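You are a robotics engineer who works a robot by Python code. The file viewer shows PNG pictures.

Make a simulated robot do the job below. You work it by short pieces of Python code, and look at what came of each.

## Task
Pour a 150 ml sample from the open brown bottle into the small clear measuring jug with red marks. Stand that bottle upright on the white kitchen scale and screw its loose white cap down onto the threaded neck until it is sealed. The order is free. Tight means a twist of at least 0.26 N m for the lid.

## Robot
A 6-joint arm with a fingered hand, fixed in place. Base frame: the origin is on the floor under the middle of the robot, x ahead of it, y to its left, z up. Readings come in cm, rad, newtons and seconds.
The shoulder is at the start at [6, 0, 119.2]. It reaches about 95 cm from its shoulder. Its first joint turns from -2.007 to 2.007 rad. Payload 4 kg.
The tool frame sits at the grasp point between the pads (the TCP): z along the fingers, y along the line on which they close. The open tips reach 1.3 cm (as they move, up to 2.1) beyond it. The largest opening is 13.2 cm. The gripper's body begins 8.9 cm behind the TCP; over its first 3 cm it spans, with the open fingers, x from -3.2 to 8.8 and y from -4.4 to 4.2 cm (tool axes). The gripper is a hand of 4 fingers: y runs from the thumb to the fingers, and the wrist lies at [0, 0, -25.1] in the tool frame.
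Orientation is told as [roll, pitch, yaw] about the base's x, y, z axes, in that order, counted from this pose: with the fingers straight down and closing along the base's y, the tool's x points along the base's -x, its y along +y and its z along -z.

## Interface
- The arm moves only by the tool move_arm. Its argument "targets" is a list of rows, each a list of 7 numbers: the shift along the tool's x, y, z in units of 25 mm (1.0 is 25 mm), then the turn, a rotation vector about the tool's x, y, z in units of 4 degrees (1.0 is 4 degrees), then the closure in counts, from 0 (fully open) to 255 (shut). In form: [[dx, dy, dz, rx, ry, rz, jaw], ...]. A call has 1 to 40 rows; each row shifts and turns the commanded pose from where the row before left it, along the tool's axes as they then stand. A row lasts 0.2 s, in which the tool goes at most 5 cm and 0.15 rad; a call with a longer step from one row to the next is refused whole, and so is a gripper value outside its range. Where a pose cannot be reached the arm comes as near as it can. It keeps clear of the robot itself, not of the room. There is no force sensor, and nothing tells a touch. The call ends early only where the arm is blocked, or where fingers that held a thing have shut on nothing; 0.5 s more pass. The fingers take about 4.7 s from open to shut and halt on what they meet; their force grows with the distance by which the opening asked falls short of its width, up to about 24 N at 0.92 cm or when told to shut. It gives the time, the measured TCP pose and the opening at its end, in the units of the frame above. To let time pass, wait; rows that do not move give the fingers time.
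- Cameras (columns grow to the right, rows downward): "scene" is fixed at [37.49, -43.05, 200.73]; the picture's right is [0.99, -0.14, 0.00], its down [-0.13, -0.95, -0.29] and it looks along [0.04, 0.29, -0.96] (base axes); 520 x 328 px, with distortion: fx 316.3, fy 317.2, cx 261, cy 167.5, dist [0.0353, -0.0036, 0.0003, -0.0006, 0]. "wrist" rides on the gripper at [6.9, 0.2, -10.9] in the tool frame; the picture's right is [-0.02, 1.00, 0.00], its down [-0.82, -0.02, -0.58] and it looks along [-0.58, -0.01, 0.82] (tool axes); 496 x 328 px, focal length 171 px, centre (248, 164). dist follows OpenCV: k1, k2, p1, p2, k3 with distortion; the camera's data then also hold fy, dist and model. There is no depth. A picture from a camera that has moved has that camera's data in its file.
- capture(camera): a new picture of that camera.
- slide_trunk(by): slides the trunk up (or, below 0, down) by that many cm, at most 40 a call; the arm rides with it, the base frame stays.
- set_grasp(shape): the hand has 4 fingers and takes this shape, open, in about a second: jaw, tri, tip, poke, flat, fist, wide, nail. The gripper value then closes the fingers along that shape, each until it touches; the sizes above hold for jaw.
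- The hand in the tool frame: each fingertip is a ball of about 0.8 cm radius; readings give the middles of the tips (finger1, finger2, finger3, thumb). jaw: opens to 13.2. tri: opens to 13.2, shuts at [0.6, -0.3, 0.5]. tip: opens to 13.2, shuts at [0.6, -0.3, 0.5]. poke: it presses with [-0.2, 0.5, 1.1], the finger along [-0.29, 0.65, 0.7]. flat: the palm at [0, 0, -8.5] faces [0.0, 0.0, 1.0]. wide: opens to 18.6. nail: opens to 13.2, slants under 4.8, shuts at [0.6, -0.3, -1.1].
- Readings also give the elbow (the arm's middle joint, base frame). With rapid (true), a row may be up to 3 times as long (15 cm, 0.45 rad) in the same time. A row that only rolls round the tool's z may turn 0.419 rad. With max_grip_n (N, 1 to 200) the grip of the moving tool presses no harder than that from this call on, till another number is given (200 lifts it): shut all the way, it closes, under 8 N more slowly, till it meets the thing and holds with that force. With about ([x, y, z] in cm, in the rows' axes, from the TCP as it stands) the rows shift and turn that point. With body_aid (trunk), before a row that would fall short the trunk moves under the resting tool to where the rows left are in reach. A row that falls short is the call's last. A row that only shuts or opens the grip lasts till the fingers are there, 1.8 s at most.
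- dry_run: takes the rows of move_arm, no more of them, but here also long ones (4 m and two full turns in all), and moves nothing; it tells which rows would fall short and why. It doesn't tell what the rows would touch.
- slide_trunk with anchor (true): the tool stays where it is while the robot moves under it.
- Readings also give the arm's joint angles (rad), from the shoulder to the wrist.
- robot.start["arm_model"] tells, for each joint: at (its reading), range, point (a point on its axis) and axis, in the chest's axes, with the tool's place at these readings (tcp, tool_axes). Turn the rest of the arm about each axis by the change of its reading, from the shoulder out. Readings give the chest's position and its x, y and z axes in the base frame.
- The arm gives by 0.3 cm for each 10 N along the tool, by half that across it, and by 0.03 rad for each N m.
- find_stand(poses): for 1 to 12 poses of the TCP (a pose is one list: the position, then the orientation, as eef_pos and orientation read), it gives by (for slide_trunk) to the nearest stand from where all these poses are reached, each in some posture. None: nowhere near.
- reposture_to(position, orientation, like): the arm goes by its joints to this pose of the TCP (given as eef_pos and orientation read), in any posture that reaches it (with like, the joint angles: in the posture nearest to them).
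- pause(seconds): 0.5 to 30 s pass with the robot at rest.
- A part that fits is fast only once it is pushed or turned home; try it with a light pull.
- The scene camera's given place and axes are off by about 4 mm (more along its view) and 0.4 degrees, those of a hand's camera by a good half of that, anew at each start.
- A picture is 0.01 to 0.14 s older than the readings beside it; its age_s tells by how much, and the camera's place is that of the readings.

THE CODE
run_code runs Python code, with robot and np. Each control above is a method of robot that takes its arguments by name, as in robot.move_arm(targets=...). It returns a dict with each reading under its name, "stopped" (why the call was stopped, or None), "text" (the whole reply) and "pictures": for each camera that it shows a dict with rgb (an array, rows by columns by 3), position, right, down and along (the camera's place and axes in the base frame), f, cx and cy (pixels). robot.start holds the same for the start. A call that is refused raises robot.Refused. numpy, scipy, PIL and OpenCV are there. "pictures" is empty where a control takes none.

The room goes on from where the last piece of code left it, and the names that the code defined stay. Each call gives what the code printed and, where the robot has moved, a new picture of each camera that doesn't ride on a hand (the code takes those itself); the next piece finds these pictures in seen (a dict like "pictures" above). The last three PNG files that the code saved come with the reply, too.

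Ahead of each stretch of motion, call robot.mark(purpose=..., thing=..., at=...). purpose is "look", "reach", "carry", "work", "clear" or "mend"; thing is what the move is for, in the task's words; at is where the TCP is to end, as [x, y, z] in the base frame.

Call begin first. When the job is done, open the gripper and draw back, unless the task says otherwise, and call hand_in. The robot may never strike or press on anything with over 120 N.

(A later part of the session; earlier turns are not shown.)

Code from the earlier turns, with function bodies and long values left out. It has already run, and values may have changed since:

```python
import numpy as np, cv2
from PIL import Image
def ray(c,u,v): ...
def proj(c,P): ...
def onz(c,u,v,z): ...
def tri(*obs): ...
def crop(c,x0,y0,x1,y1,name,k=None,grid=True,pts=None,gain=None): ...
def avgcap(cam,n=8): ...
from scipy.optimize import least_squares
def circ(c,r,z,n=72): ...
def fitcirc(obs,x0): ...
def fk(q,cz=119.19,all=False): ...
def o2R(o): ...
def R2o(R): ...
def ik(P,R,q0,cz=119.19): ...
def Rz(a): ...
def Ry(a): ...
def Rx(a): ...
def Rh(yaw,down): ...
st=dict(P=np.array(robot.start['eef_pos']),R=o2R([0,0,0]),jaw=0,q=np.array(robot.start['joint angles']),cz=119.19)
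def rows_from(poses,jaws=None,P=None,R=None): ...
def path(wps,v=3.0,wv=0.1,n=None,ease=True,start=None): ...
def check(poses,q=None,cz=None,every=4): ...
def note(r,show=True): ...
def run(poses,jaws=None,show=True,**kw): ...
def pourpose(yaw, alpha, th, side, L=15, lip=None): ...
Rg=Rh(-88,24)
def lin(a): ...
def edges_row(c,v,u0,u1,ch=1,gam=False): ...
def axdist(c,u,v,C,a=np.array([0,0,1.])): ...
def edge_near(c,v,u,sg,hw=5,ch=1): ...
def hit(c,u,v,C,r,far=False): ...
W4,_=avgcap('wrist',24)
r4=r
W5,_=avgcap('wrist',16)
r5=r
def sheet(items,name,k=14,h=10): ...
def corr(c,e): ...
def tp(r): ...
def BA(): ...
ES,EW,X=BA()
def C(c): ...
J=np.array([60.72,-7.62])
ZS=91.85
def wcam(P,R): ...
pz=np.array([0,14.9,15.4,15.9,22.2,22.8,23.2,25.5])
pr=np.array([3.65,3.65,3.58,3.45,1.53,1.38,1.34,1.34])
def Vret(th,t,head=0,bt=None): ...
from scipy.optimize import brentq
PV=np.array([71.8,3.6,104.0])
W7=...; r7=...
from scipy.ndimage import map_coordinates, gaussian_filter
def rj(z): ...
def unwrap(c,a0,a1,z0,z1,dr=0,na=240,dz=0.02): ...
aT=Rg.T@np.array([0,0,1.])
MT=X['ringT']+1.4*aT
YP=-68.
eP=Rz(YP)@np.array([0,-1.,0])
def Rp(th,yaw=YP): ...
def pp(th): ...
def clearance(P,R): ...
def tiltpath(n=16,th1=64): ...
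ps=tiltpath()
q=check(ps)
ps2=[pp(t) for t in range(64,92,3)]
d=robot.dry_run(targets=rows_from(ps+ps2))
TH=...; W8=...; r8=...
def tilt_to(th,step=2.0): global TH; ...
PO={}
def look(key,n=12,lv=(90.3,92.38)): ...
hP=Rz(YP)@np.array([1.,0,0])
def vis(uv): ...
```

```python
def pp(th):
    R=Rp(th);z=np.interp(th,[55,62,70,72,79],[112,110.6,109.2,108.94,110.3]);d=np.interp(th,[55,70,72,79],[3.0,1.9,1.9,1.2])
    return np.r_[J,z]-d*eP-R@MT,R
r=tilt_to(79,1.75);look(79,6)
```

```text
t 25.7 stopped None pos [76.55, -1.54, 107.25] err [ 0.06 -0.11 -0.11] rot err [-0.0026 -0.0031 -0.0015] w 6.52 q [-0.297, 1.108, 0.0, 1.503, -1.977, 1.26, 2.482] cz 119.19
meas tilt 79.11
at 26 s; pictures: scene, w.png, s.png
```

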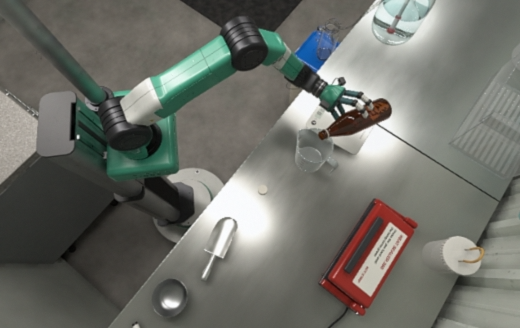

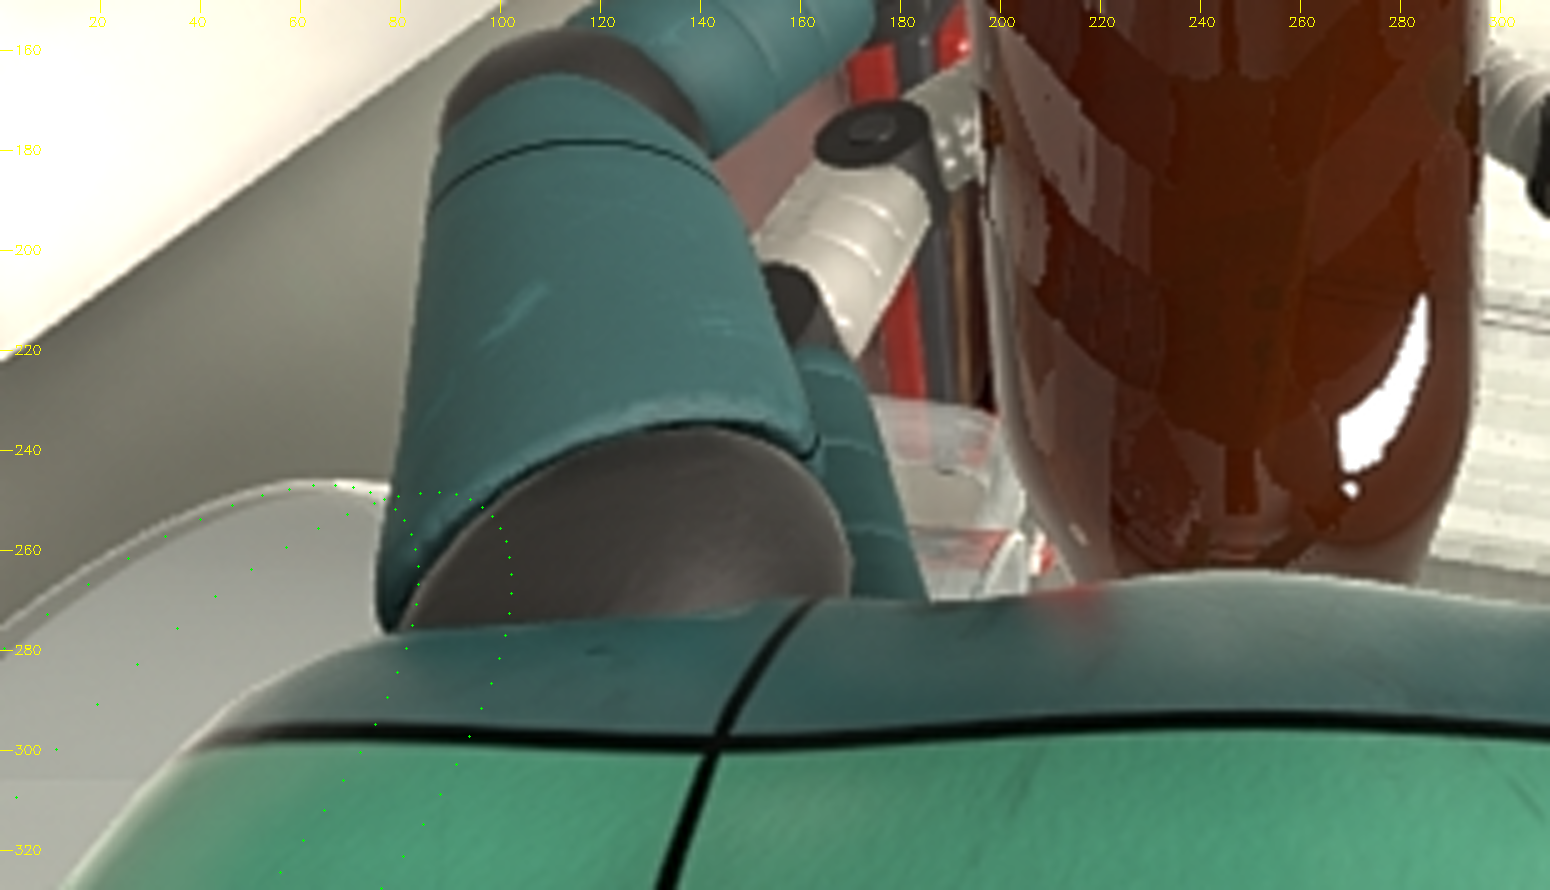

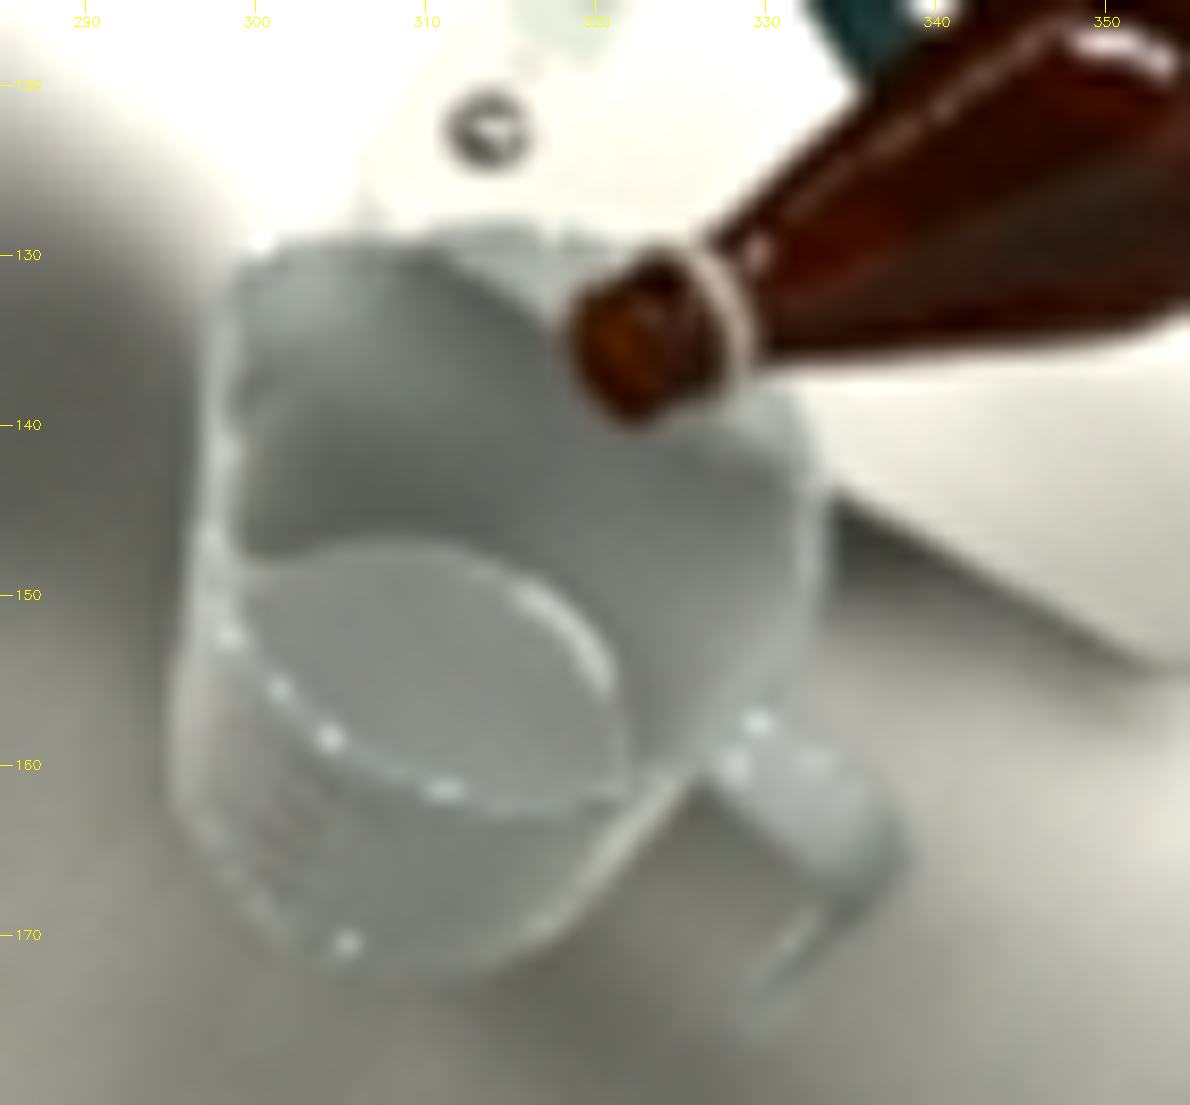

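```python
def look(key,n=4,lv=(90.3,92.38)):
    Wx,_=avgcap('wrist',n);rr=robot.capture(camera='scene');Sx=rr['pictures']['scene'];PO[key]=(Wx,Sx,st['r']);print('time',rr.get('time'),rr['text'][:80])
    pts=np.vstack([proj(C(Wx),circ(J,rj(z)-.05,z,60)) for z in lv])
    crop(Wx,0,225,110,328,'w.png',k=10,pts=pts,gain=(60,200))
    crop(Sx,285,115,355,180,'s.png',k=12,gain=(20,200))
r=tilt_to(82.5,1.2);look(82.5,3)
```

```text
t 28.3 stopped None pos [76.75, -1.38, 108.34] err [ 0.12 -0.    0.02] rot err [ 0.0013 -0.0008 -0.0005] w 6.52 q [-0.297, 1.101, 0.0, 1.499, -1.984, 1.272, 2.532] cz 119.19
meas tilt 82.57
time None taken
at 28 s; pictures: scene, w.png, s.png
```

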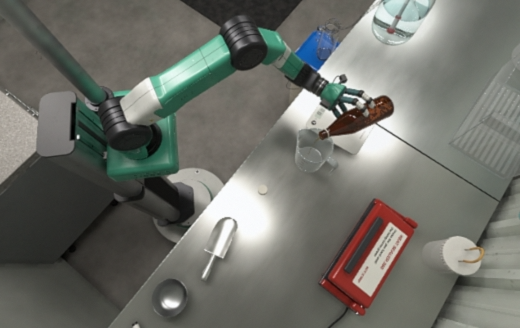

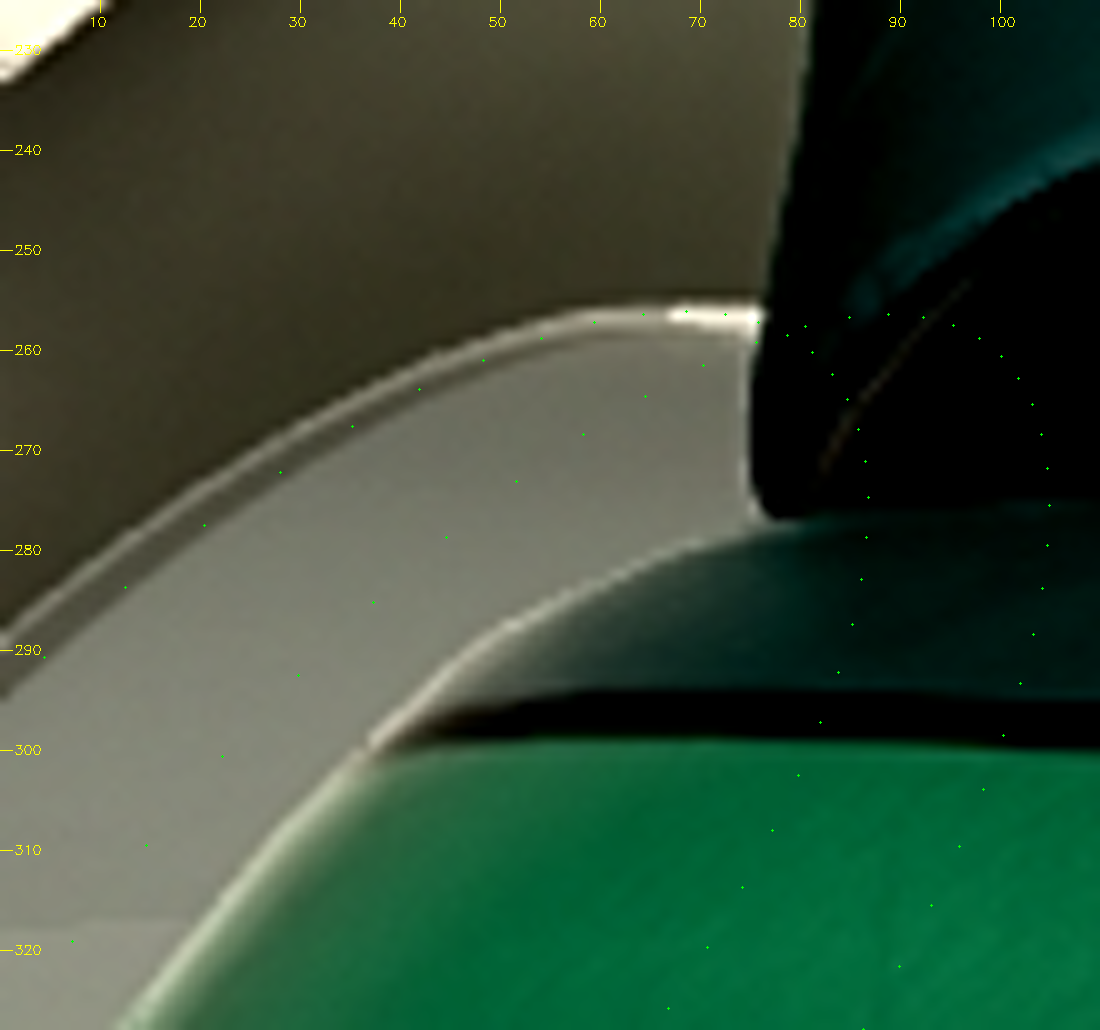

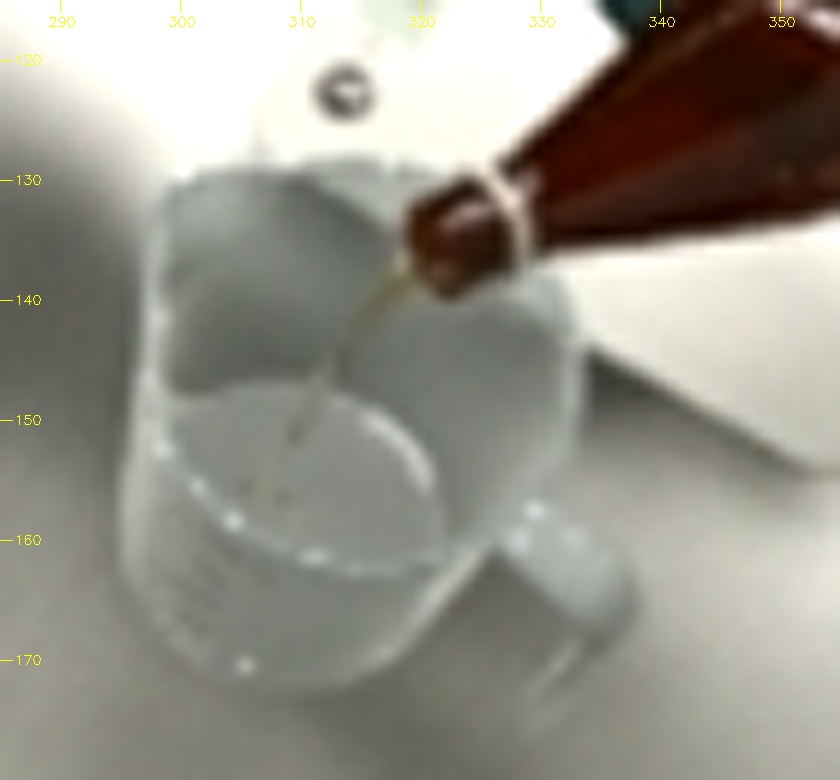

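```python
def levelprof(c,name='u.png'):
    c=C(c);zs=np.arange(93.2,89.6,-0.01);A=np.radians(np.arange(-20,120,.5))
    AA,Z=np.meshgrid(A,zs);R_=rj(Z)-.05
    uv=proj(c,np.stack([J[0]+R_*np.cos(AA),J[1]+R_*np.sin(AA),Z],-1).reshape(-1,3));m=vis(uv+[1,1]).reshape(Z.shape)&(uv[:,0]>1).reshape(Z.shape)
    U=np.stack([map_coordinates(c['rgb'][...,k].astype(float),[uv[:,1]-.5,uv[:,0]-.5],order=1,mode='nearest').reshape(Z.shape) for k in range(3)],-1)*m[...,None]
    im=cv2.resize(np.clip((U-50)*1.8,0,255).astype(np.uint8),None,fx=2,fy=2)
    for z in np.arange(90,93.1,.5): y=int((93.2-z)*200);cv2.line(im,(0,y),(15,y),(255,255,0));cv2.putText(im,str(z),(17,y+4),0,.45,(255,255,0))
    Image.fromarray(im).save(name)
    pf=U.sum(1)/np.maximum(m.sum(1),1)[:,None];return zs,pf,m.sum(1)
r=tilt_to(84,0.75);r=robot.pause(seconds=1.5);note(r);look(84,3)
zs,pf,m=levelprof(PO[84][0])
```

```text
t 33.4 stopped None pos [76.91, -1.4, 108.95] err [ 0.24 -0.04  0.21] rot err [ 0.0019  0.0025 -0.0006] w 6.52 q [-0.297, 1.094, 0.0, 1.499, -1.99, 1.276, 2.55] cz 119.19
meas tilt 83.91
t 35.0 stopped None pos [76.86, -1.39, 108.92] err [ 0.19 -0.03  0.18] rot err [0.0019 0.0025 0.0014] w 6.52 q [-0.297, 1.094, 0.0, 1.501, -1.99, 1.278, 2.552] cz 119.19
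time None taken
at 35 s; pictures: scene, w.png, s.png, u.png
```

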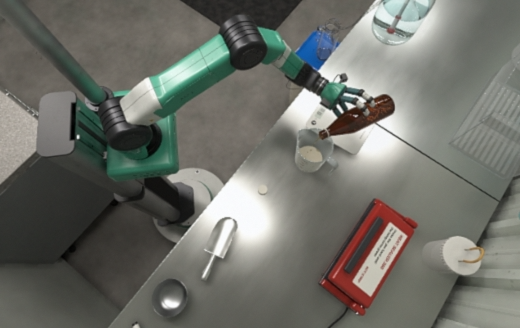

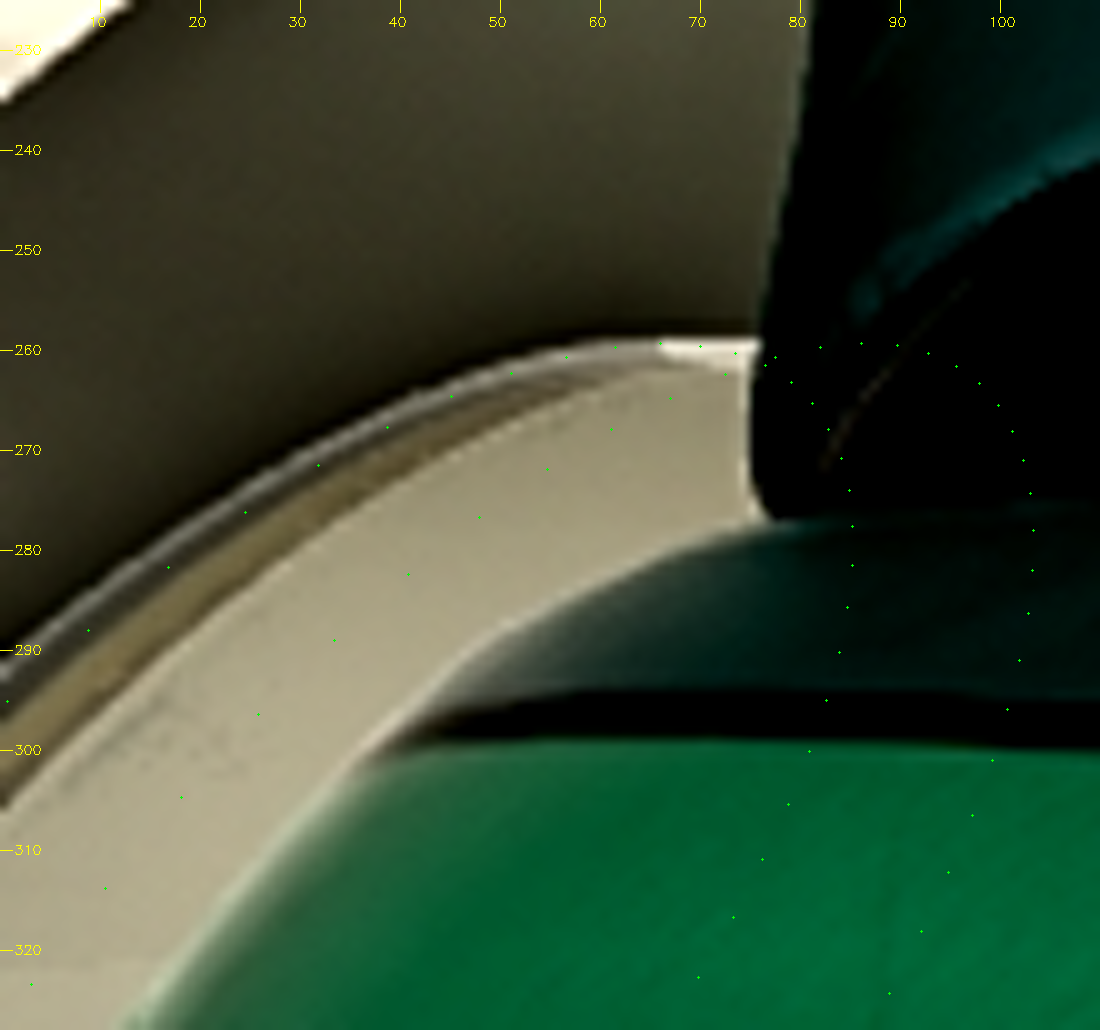

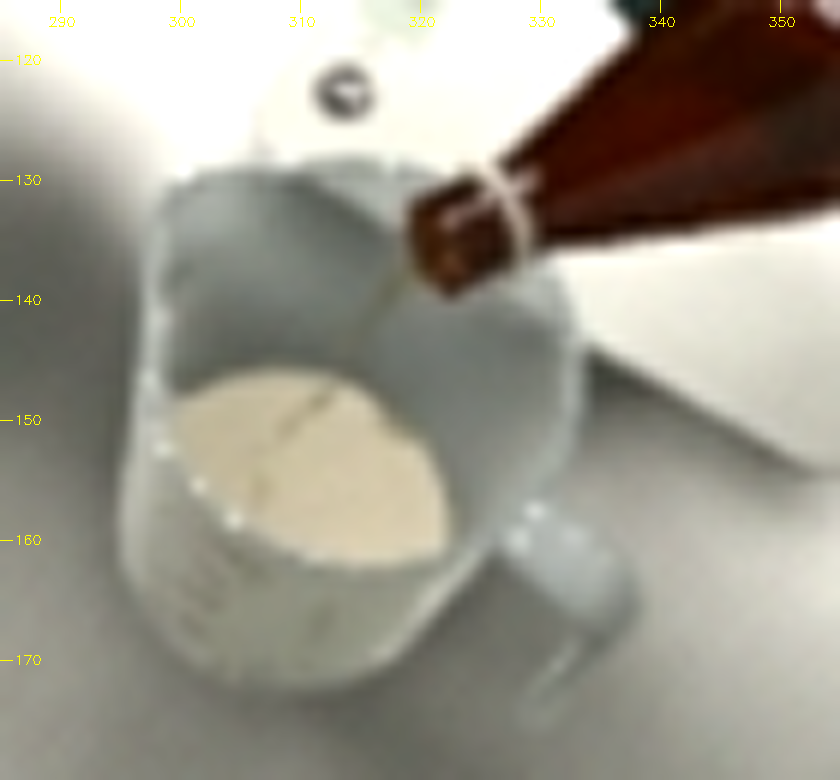

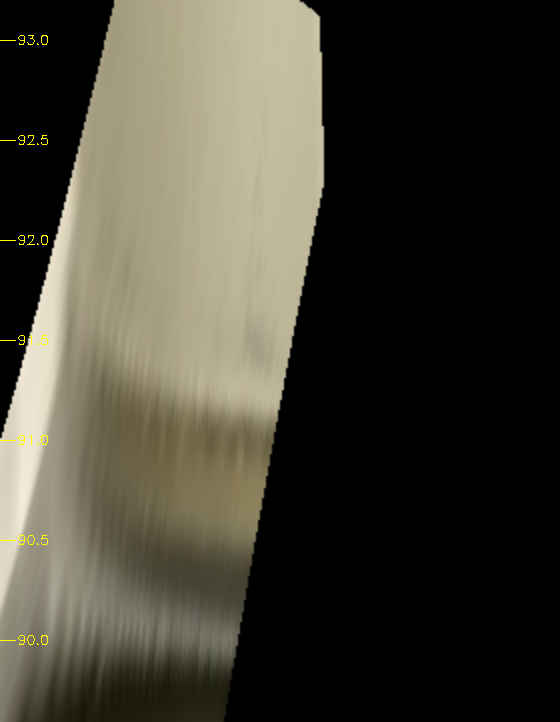

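```python
from scipy.ndimage import gaussian_filter1d
def level(c,a0=25,a1=60):
    c=C(c);zs=np.arange(89.7,93.1,0.02);A=np.radians(np.arange(a0,a1,.7))
    AA,Z=np.meshgrid(A,zs);R_=rj(Z)-.15
    uv=proj(c,np.stack([J[0]+R_*np.cos(AA),J[1]+R_*np.sin(AA),Z],-1).reshape(-1,3));m=(vis(uv+[2,2])&(uv[:,0]>1)).reshape(Z.shape)
    U=map_coordinates(c['rgb'][...,0].astype(float),[uv[:,1]-.5,uv[:,0]-.5],order=1,mode='nearest').reshape(Z.shape)
    g=np.diff(U,axis=0);mm=m[1:]&m[:-1];g=gaussian_filter1d((g*mm).sum(1)/np.maximum(mm.sum(1),4),2);zc=zs[1:]-.01
    i=np.argmax(g*(zc>90.75));j=np.argmax(g*(zc>90.1)*(zc<90.6))
    return round(zc[i],2),round(g[i],1),round(zc[j],2),round(g[j],1)
def lv(): return level(robot.capture(camera='wrist')['pictures']['wrist'])
print('before',level(PO[82.5][0]),level(PO[84][0]),'now',lv())
r=tilt_to(85,0.5);print(lv())
for i in range(3):
    r=robot.pause(seconds=0.7);L=lv();print(r['time'],L)
    if L[0]>92.1: break
note(r)
if L[0]>92.1: r=tilt_to(81,2)
look(85,3);zs,pf,m=levelprof(PO[85][0])
```

```text
before (np.float64(92.57), np.float64(0.0), np.float64(90.25), np.float64(2.2)) (np.float64(91.01), np.float64(4.5), np.float64(90.35), np.float64(3.0)) now (np.float64(91.31), np.float64(3.7), np.float64(90.35), np.float64(2.9))
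t 40.1 stopped None pos [76.74, -1.31, 109.05] err [0.05 0.04 0.03] rot err [0.002  0.0025 0.0001] w 6.52 q [-0.295, 1.091, 0.0, 1.508, -1.995, 1.283, 2.571] cz 119.19
meas tilt 84.91
(np.float64(91.43), np.float64(3.8), np.float64(90.29), np.float64(2.6))
40.8 (np.float64(91.53), np.float64(3.8), np.float64(90.29), np.float64(2.6))
41.5 (np.float64(91.59), np.float64(3.8), np.float64(90.29), np.float64(2.6))
42.2 (np.float64(91.65), np.float64(3.8), np.float64(90.29), np.float64(2.6))
t 42.2 stopped None pos [76.74, -1.31, 109.05] err [0.05 0.04 0.03] rot err [0.002  0.0025 0.0001] w 6.52 q [-0.295, 1.091, 0.0, 1.508, -1.995, 1.283, 2.571] cz 119.19
time None taken
at 42 s; pictures: scene, w.png, s.png, u.png
```

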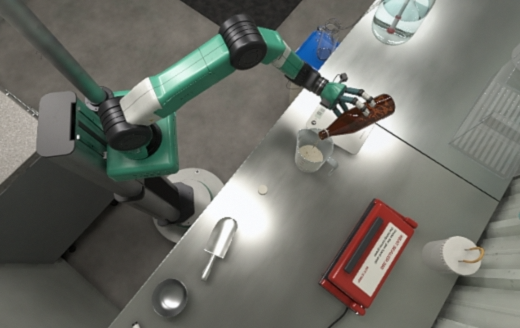

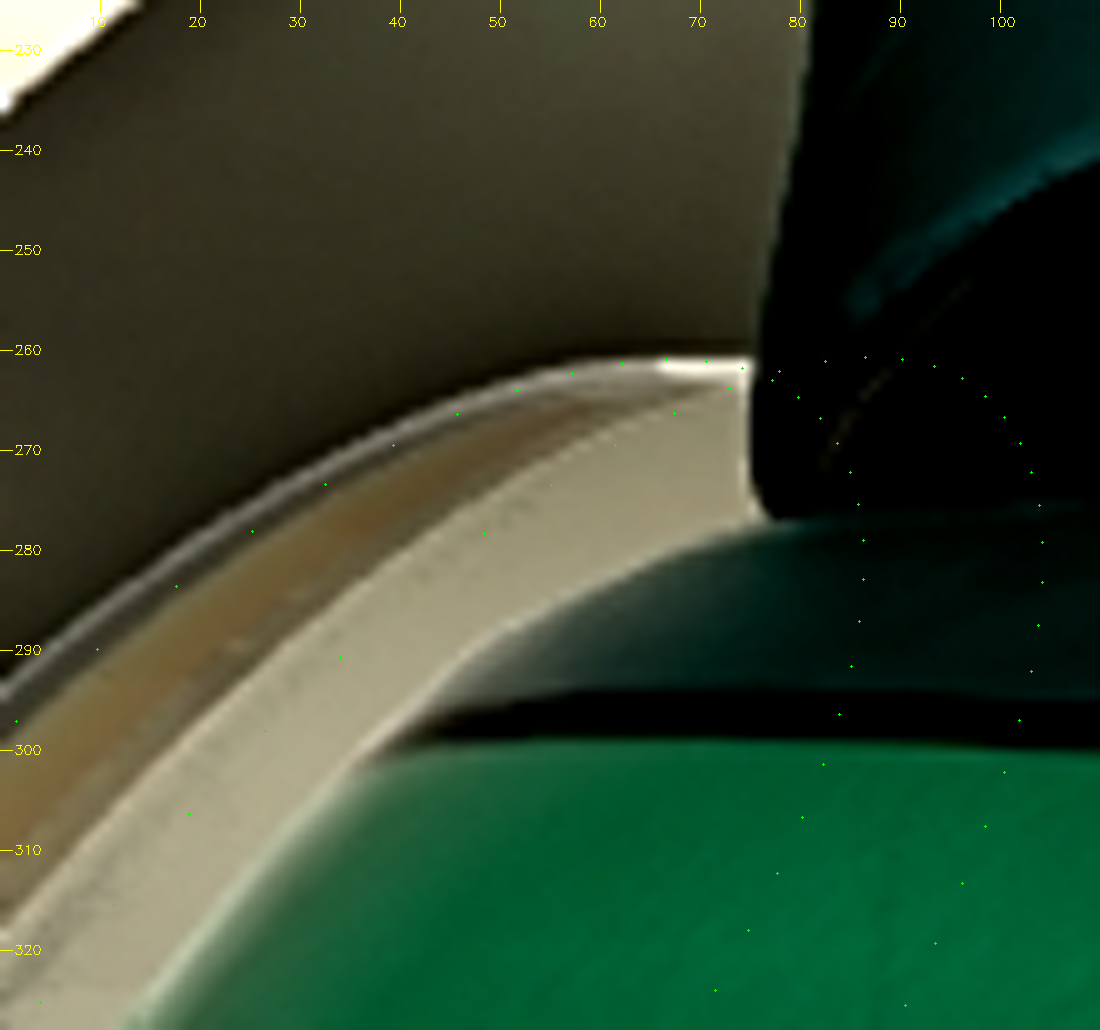

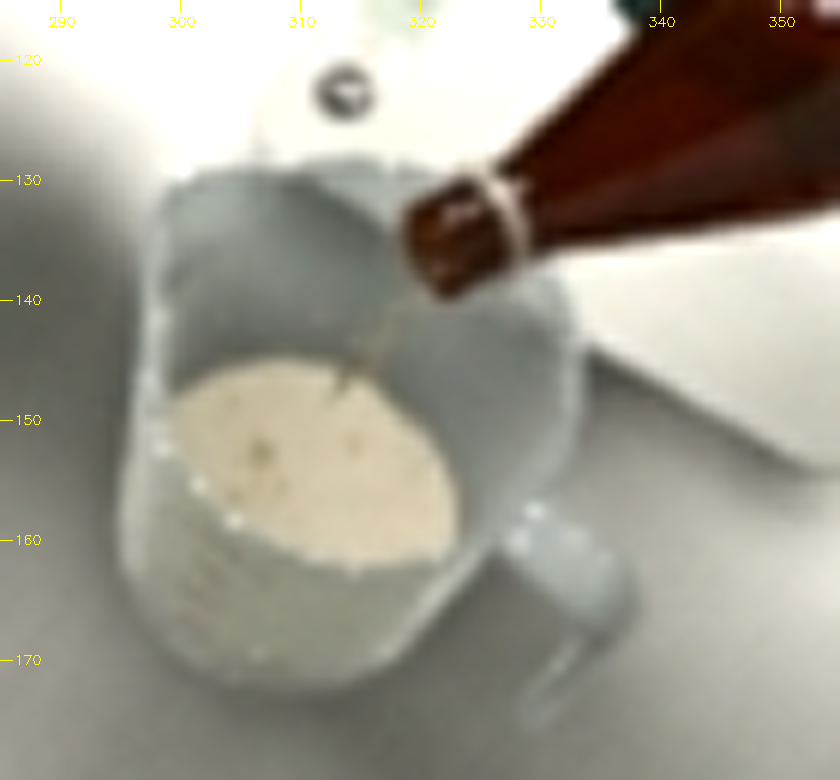

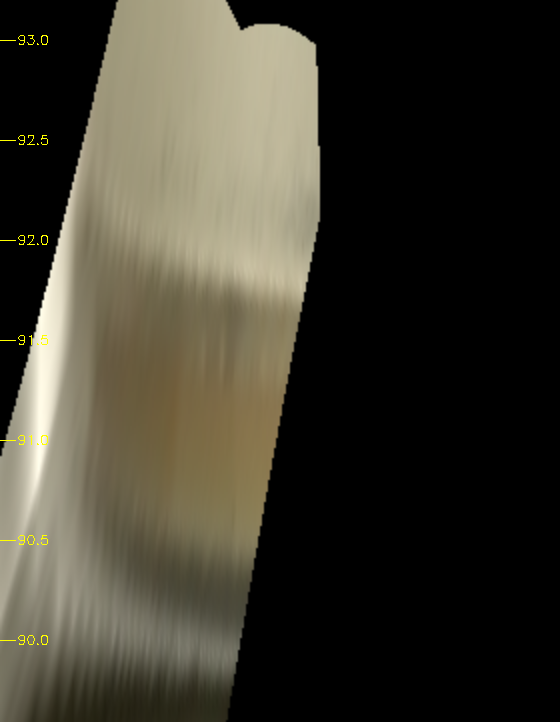

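```python
print(lv())
look('85b',16);print(level(PO['85b'][0]));zs,pf,m=levelprof(PO['85b'][0])
tiles=[]
for k in (72,79,82.5,84,85,'85b'):
    a=PO[k][0]['rgb'][0:265,222:292].astype(float)
    a=np.clip((a-[20,0,0])*[4,5,5],0,255).astype(np.uint8);a=cv2.resize(a,None,fx=4,fy=4,interpolation=cv2.INTER_CUBIC)
    for u in range(230,292,10): cv2.line(a,((u-222)*4,0),((u-222)*4,10),(0,255,255));cv2.putText(a,str(u),((u-222)*4-12,22),0,.35,(0,255,255))
    tiles.append(a)
Image.fromarray(np.hstack(tiles)).save('b.png')
```

```text
(np.float64(91.89), np.float64(3.5), np.float64(90.29), np.float64(2.6))
time None taken
(np.float64(91.91), np.float64(3.3), np.float64(90.29), np.float64(2.4))
at 46 s; pictures: s.png, u.png, b.png
```

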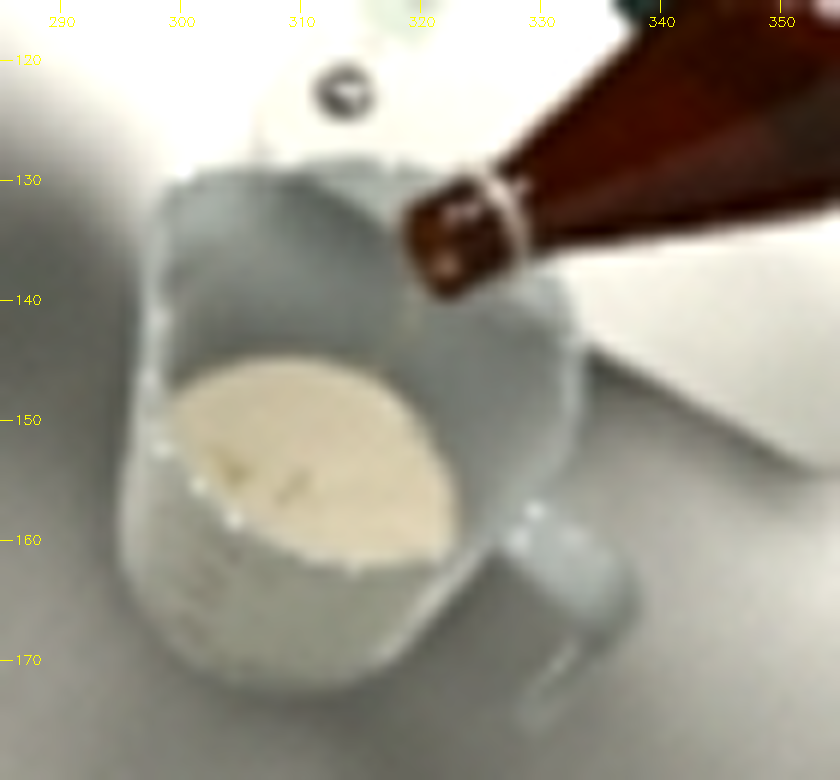

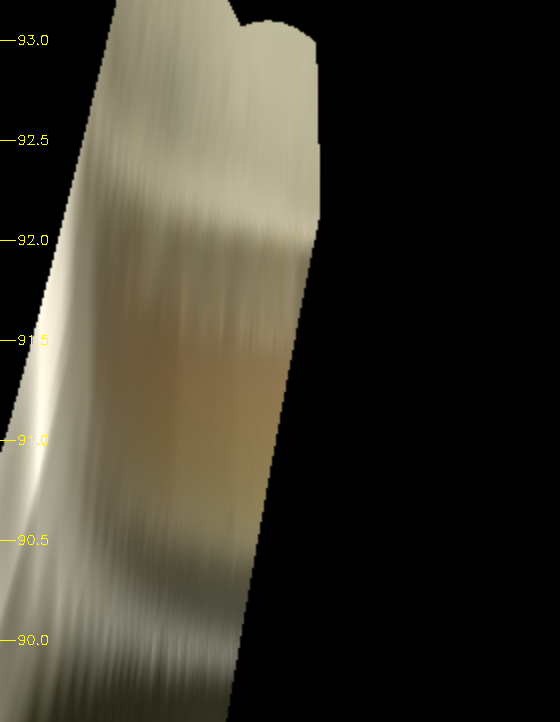

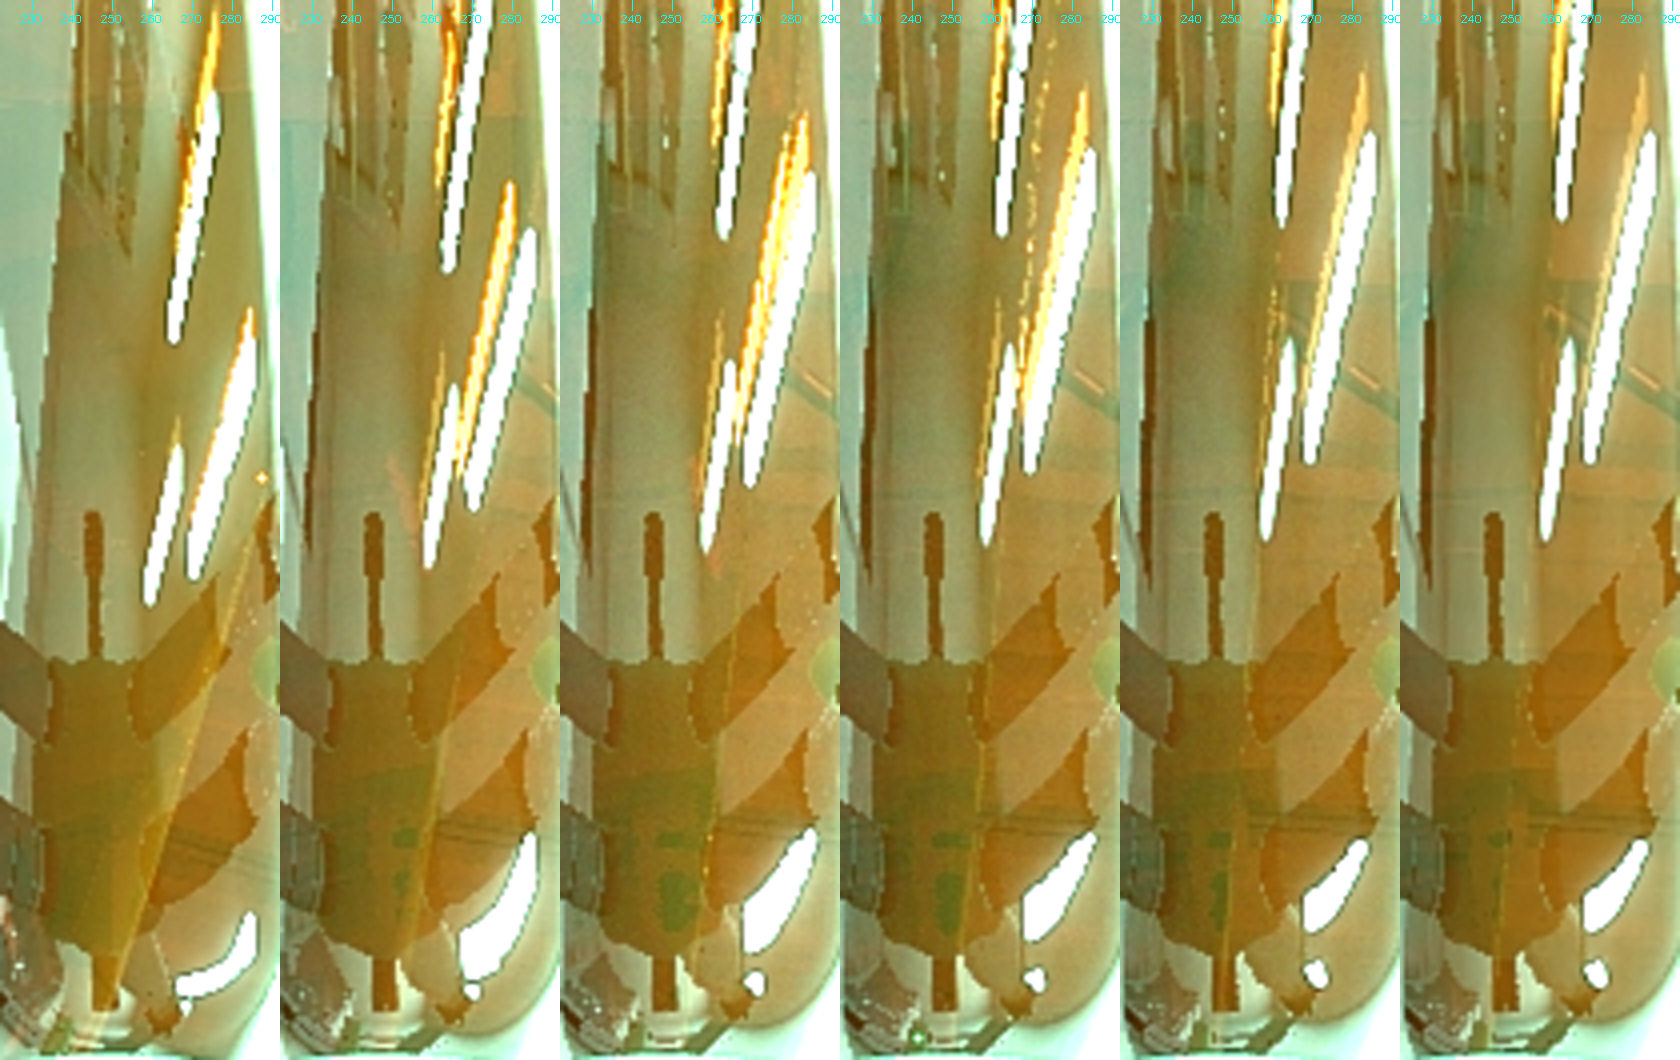

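```python
look('85c',16);print(level(PO['85c'][0]));zs,pf,m=levelprof(PO['85c'][0])
cT=wcam([0,0,0],np.eye(3))
def fitaxis(c,Rr=3.66):
    ob=[]
    for v in list(range(4,110,8))+[146,150,154,196,204,212]:
        ob+=[(edge_near(c,v,183+v*.068,-1,3,2),v+.5),(edge_near(c,v,301-v*.025,1,3,2),v+.5)]
    b1=np.cross([0,1,0],aT)
    def par(x): a=aT+x[2]*np.array([0,1,0])+x[3]*b1;return x[0]*np.array([0,1.,0])+x[1]*b1,a/np.linalg.norm(a)
    rr=least_squares(lambda x:[abs(axdist(cT,u,v,*par(x))[0])-Rr for u,v in ob],np.zeros(4),loss='soft_l1',f_scale=.03)
    return (*par(rr.x),rr.x.round(3))
def Vplane(n,d,t):  # liquid where n_ax*h + n_rad*x < d
    z=np.linspace(t,25.5,600);r_=np.interp(z,pz,pr)-t;x=np.clip((d-n*z)/np.sqrt(1-n*n+1e-9),-r_,r_)
    return np.trapezoid(r_*r_*np.arccos(-x/r_)+x*np.sqrt(r_*r_-x*x),z)
def bvol(uvs,R,t,c0,a):
    out=[]
    for u,v in uvs:
        o,d=ray(cT,u,v);op=(o-c0)-a*((o-c0)@a);dp=d-a*(d@a);A=dp@dp;b=dp@op;cc=op@op-(3.65-t)**2
        p=o+d*(-b-np.sqrt(b*b-A*cc))/A;base=c0+a*((MT-c0)@a-25.5);up=R.T@[0,0,1.]
        out.append(Vplane(up@a,up@(p-base),t))
    return np.mean(out)
def findline(c,u0,sl,hw=2.5):
    im=c['rgb'][...,0].astype(float);vs=np.arange(170,236)+.5;best=None
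    for s_ in sl+np.arange(-.03,.031,.005):
        us=u0+np.arange(-hw,hw,.1)
        def f(du): return map_coordinates(im,[np.tile(vs-.5,(len(us),1)),us[:,None]+du+s_*(vs-192)-.5],order=1)
        sc=np.clip(f(0)-.5*(f(1.5)+f(-1.5)),-3,6).mean(1);i=sc.argmax()
        if best is None or sc[i]>best[0]: best=(sc[i],us[i],s_)
    return best
for k,u0,sl in ((72,267.5,-.27),(79,262.2,-.17),(82.5,261.2,-.12),(84,257,-.1),(85,252,-.085),('85b',250.3,-.085),('85c',249.3,-.085)):
    c,_,rr=PO[k];c0,a,x=fitaxis(c);sc,u,s_=findline(c,u0,sl)
    print(k,x,np.round([sc,u,s_],3),[round(bvol([(u+s_*(v-192),v) for v in (175,192,210)],tp(rr)[1],t,c0,a)) for t in (.06,.2,.35)])
for c,rr,v in ((W4,r4,235.2),(W5,r5,236.2),(W7,r7,236.3)):
    c0,a,x=fitaxis(c);print(x,[round(bvol([(245,v)],tp(rr)[1],t,c0,a)) for t in (.06,.2,.35)])
```

```text
time None taken
(np.float64(92.03), np.float64(3.5), np.float64(90.29), np.float64(2.4))
72 [-0.18  -0.206  0.006 -0.007] [  3.848 267.9    -0.3  ] [559, 515, 471]
79 [-0.173 -0.206  0.006 -0.015] [ 2.554e+00  2.622e+02 -1.750e-01] [528, 488, 447]
82.5 [-0.18  -0.226  0.002 -0.009] [ 2.538e+00  2.618e+02 -1.250e-01] [528, 487, 446]
84 [-0.175 -0.233  0.005 -0.016] [ 2.647e+00  2.572e+02 -1.050e-01] [490, 450, 411]
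85 [-0.172 -0.203  0.003 -0.007] [ 2.085e+00  2.523e+02 -8.500e-02] [449, 412, 374]
85b [-0.175 -0.203  0.003 -0.006] [ 1.176e+00  2.503e+02 -8.000e-02] [433, 396, 359]
85c [-0.175 -0.203  0.003 -0.006] [ 2.292e+00  2.492e+02 -7.500e-02] [424, 388, 351]
[-0.143 -0.333 -0.002 -0.005] [553, 508, 463]
[-0.204 -0.224 -0.006 -0.01 ] [557, 513, 468]
[-0.161 -0.36  -0.002 -0.023] [553, 509, 464]
at 50 s; pictures: w.png, s.png, u.png
```

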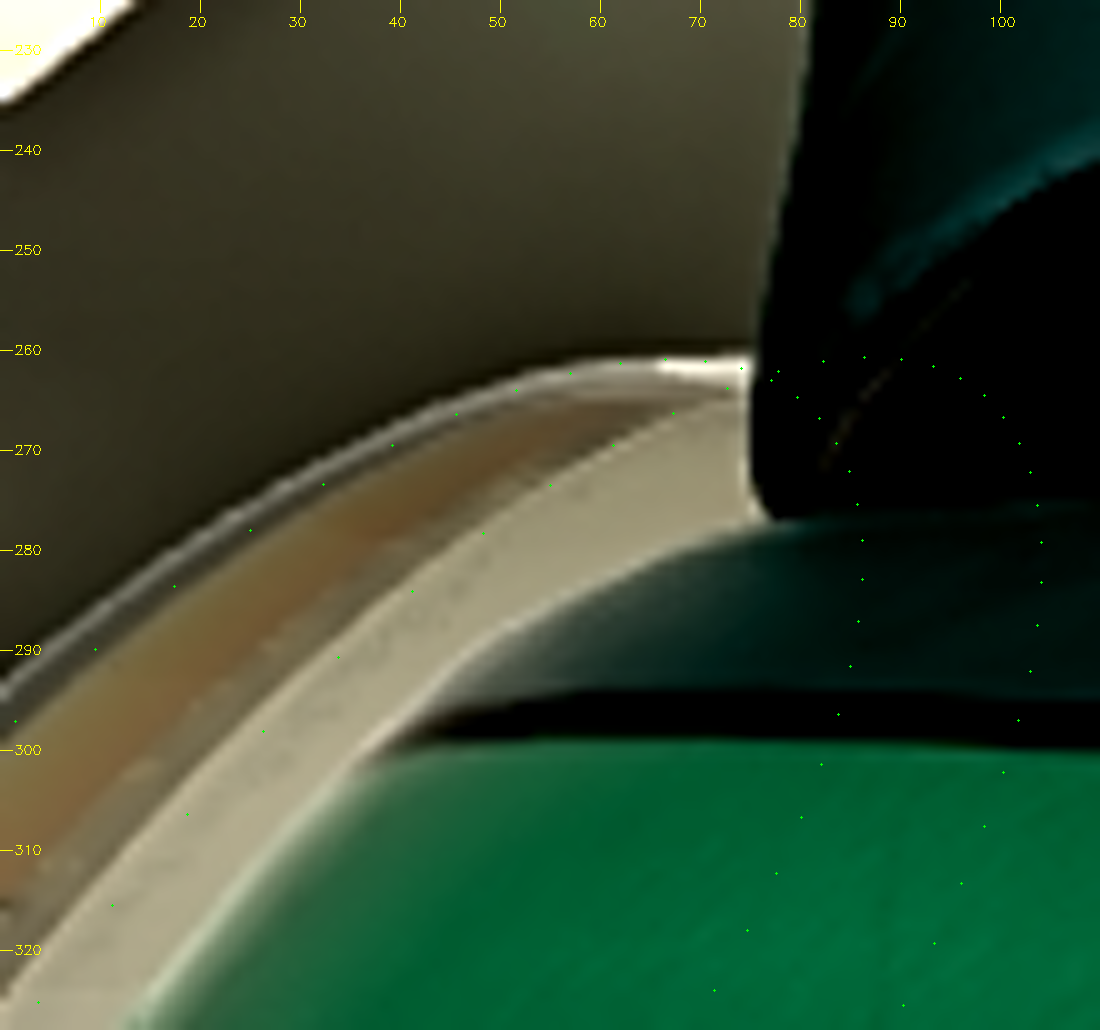

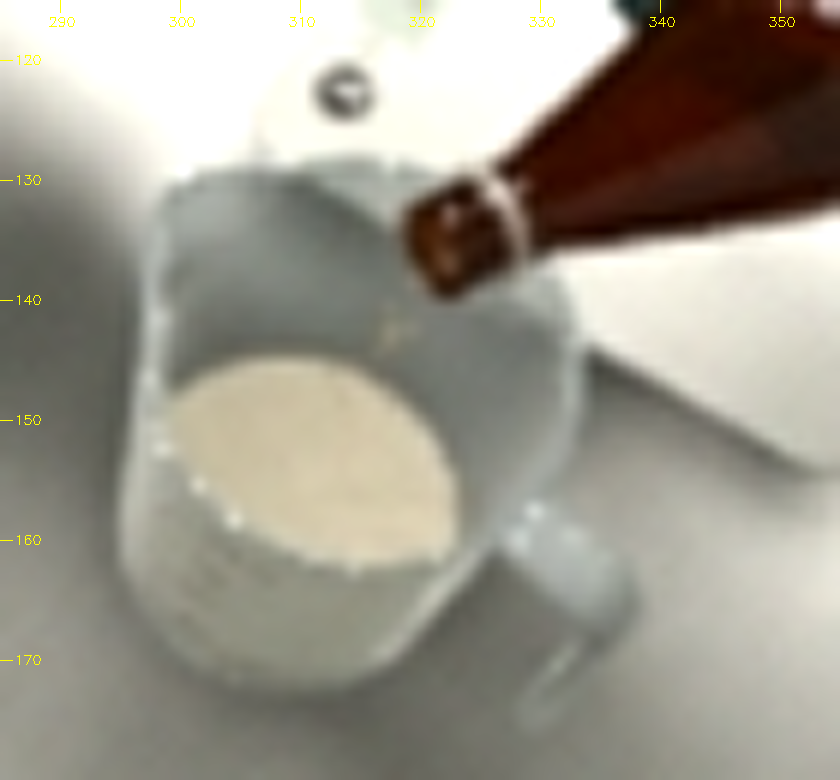

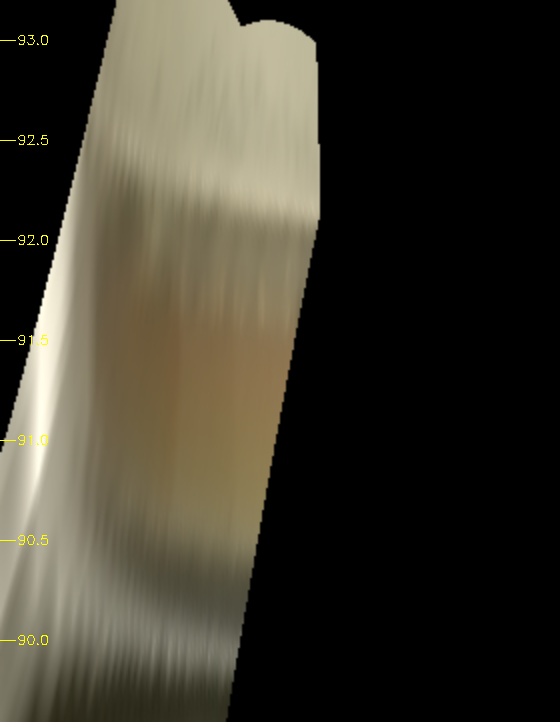

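```python
r=robot.pause(seconds=4);note(r)
look('85d',24);print(level(PO['85d'][0]));zs,pf,m=levelprof(PO['85d'][0])
c,_,rr=PO['85d'];c0,a,x=fitaxis(c);sc,u,s_=findline(c,248.5,-.075)
print(x,np.round([sc,u,s_],3),[round(bvol([(u+s_*(v-192),v) for v in (175,192,210)],tp(rr)[1],t,c0,a)) for t in (.06,.2,.35)])
C0,A0=c0,a
def predline(R,V,t,c0,a):
    up=R.T@[0,0,1.];n=up@a;d=brentq(lambda d:Vplane(n,d,t)-V,-5,30);base=c0+a*((MT-c0)@a-25.5)
    ex=up-n*a;ex/=np.linalg.norm(ex);ey=np.cross(a,ex)
    if ey@(cT['position']-c0)<0: ey=-ey
    z=np.linspace(t,25.5,52);r_=np.interp(z,pz,pr)-t;x=(d-n*z)/np.sqrt(1-n*n);ok=abs(x)<r_
    return proj(cT,base+z[ok,None]*a+x[ok,None]*ex+np.sqrt(r_[ok]**2-x[ok]**2)[:,None]*ey)
tiles=[]
for c,rr,V in ((W8,r8,510),(PO[72][0],PO[72][2],510),(PO[79][0],PO[79][2],510),(PO[82.5][0],PO[82.5][2],510),(PO['85d'][0],PO['85d'][2],380)):
    a=c['rgb'][0:265,222:300].astype(float)
    a=np.clip((a-[20,0,0])*[3.5,4,4],0,255).astype(np.uint8);a=cv2.resize(a,None,fx=4,fy=4,interpolation=cv2.INTER_CUBIC)
    for u,v in predline(tp(rr)[1],V,.2,C0,A0): cv2.circle(a,(int((u-222)*4),int(v*4)),1,(0,0,255),-1)
    tiles.append(a)
Image.fromarray(np.hstack(tiles)).save('b.png')
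```

```text
t 57.6 stopped None pos [76.74, -1.31, 109.05] err [0.05 0.04 0.03] rot err [0.002  0.0025 0.0001] w 6.51 q [-0.295, 1.091, 0.0, 1.508, -1.995, 1.283, 2.571] cz 119.19
time None taken
(np.float64(92.07), np.float64(3.3), np.float64(90.29), np.float64(2.4))
[-0.175 -0.202  0.003 -0.006] [ 1.816e+00  2.487e+02 -8.500e-02] [420, 384, 347]
at 58 s; pictures: scene, s.png, u.png, b.png
```

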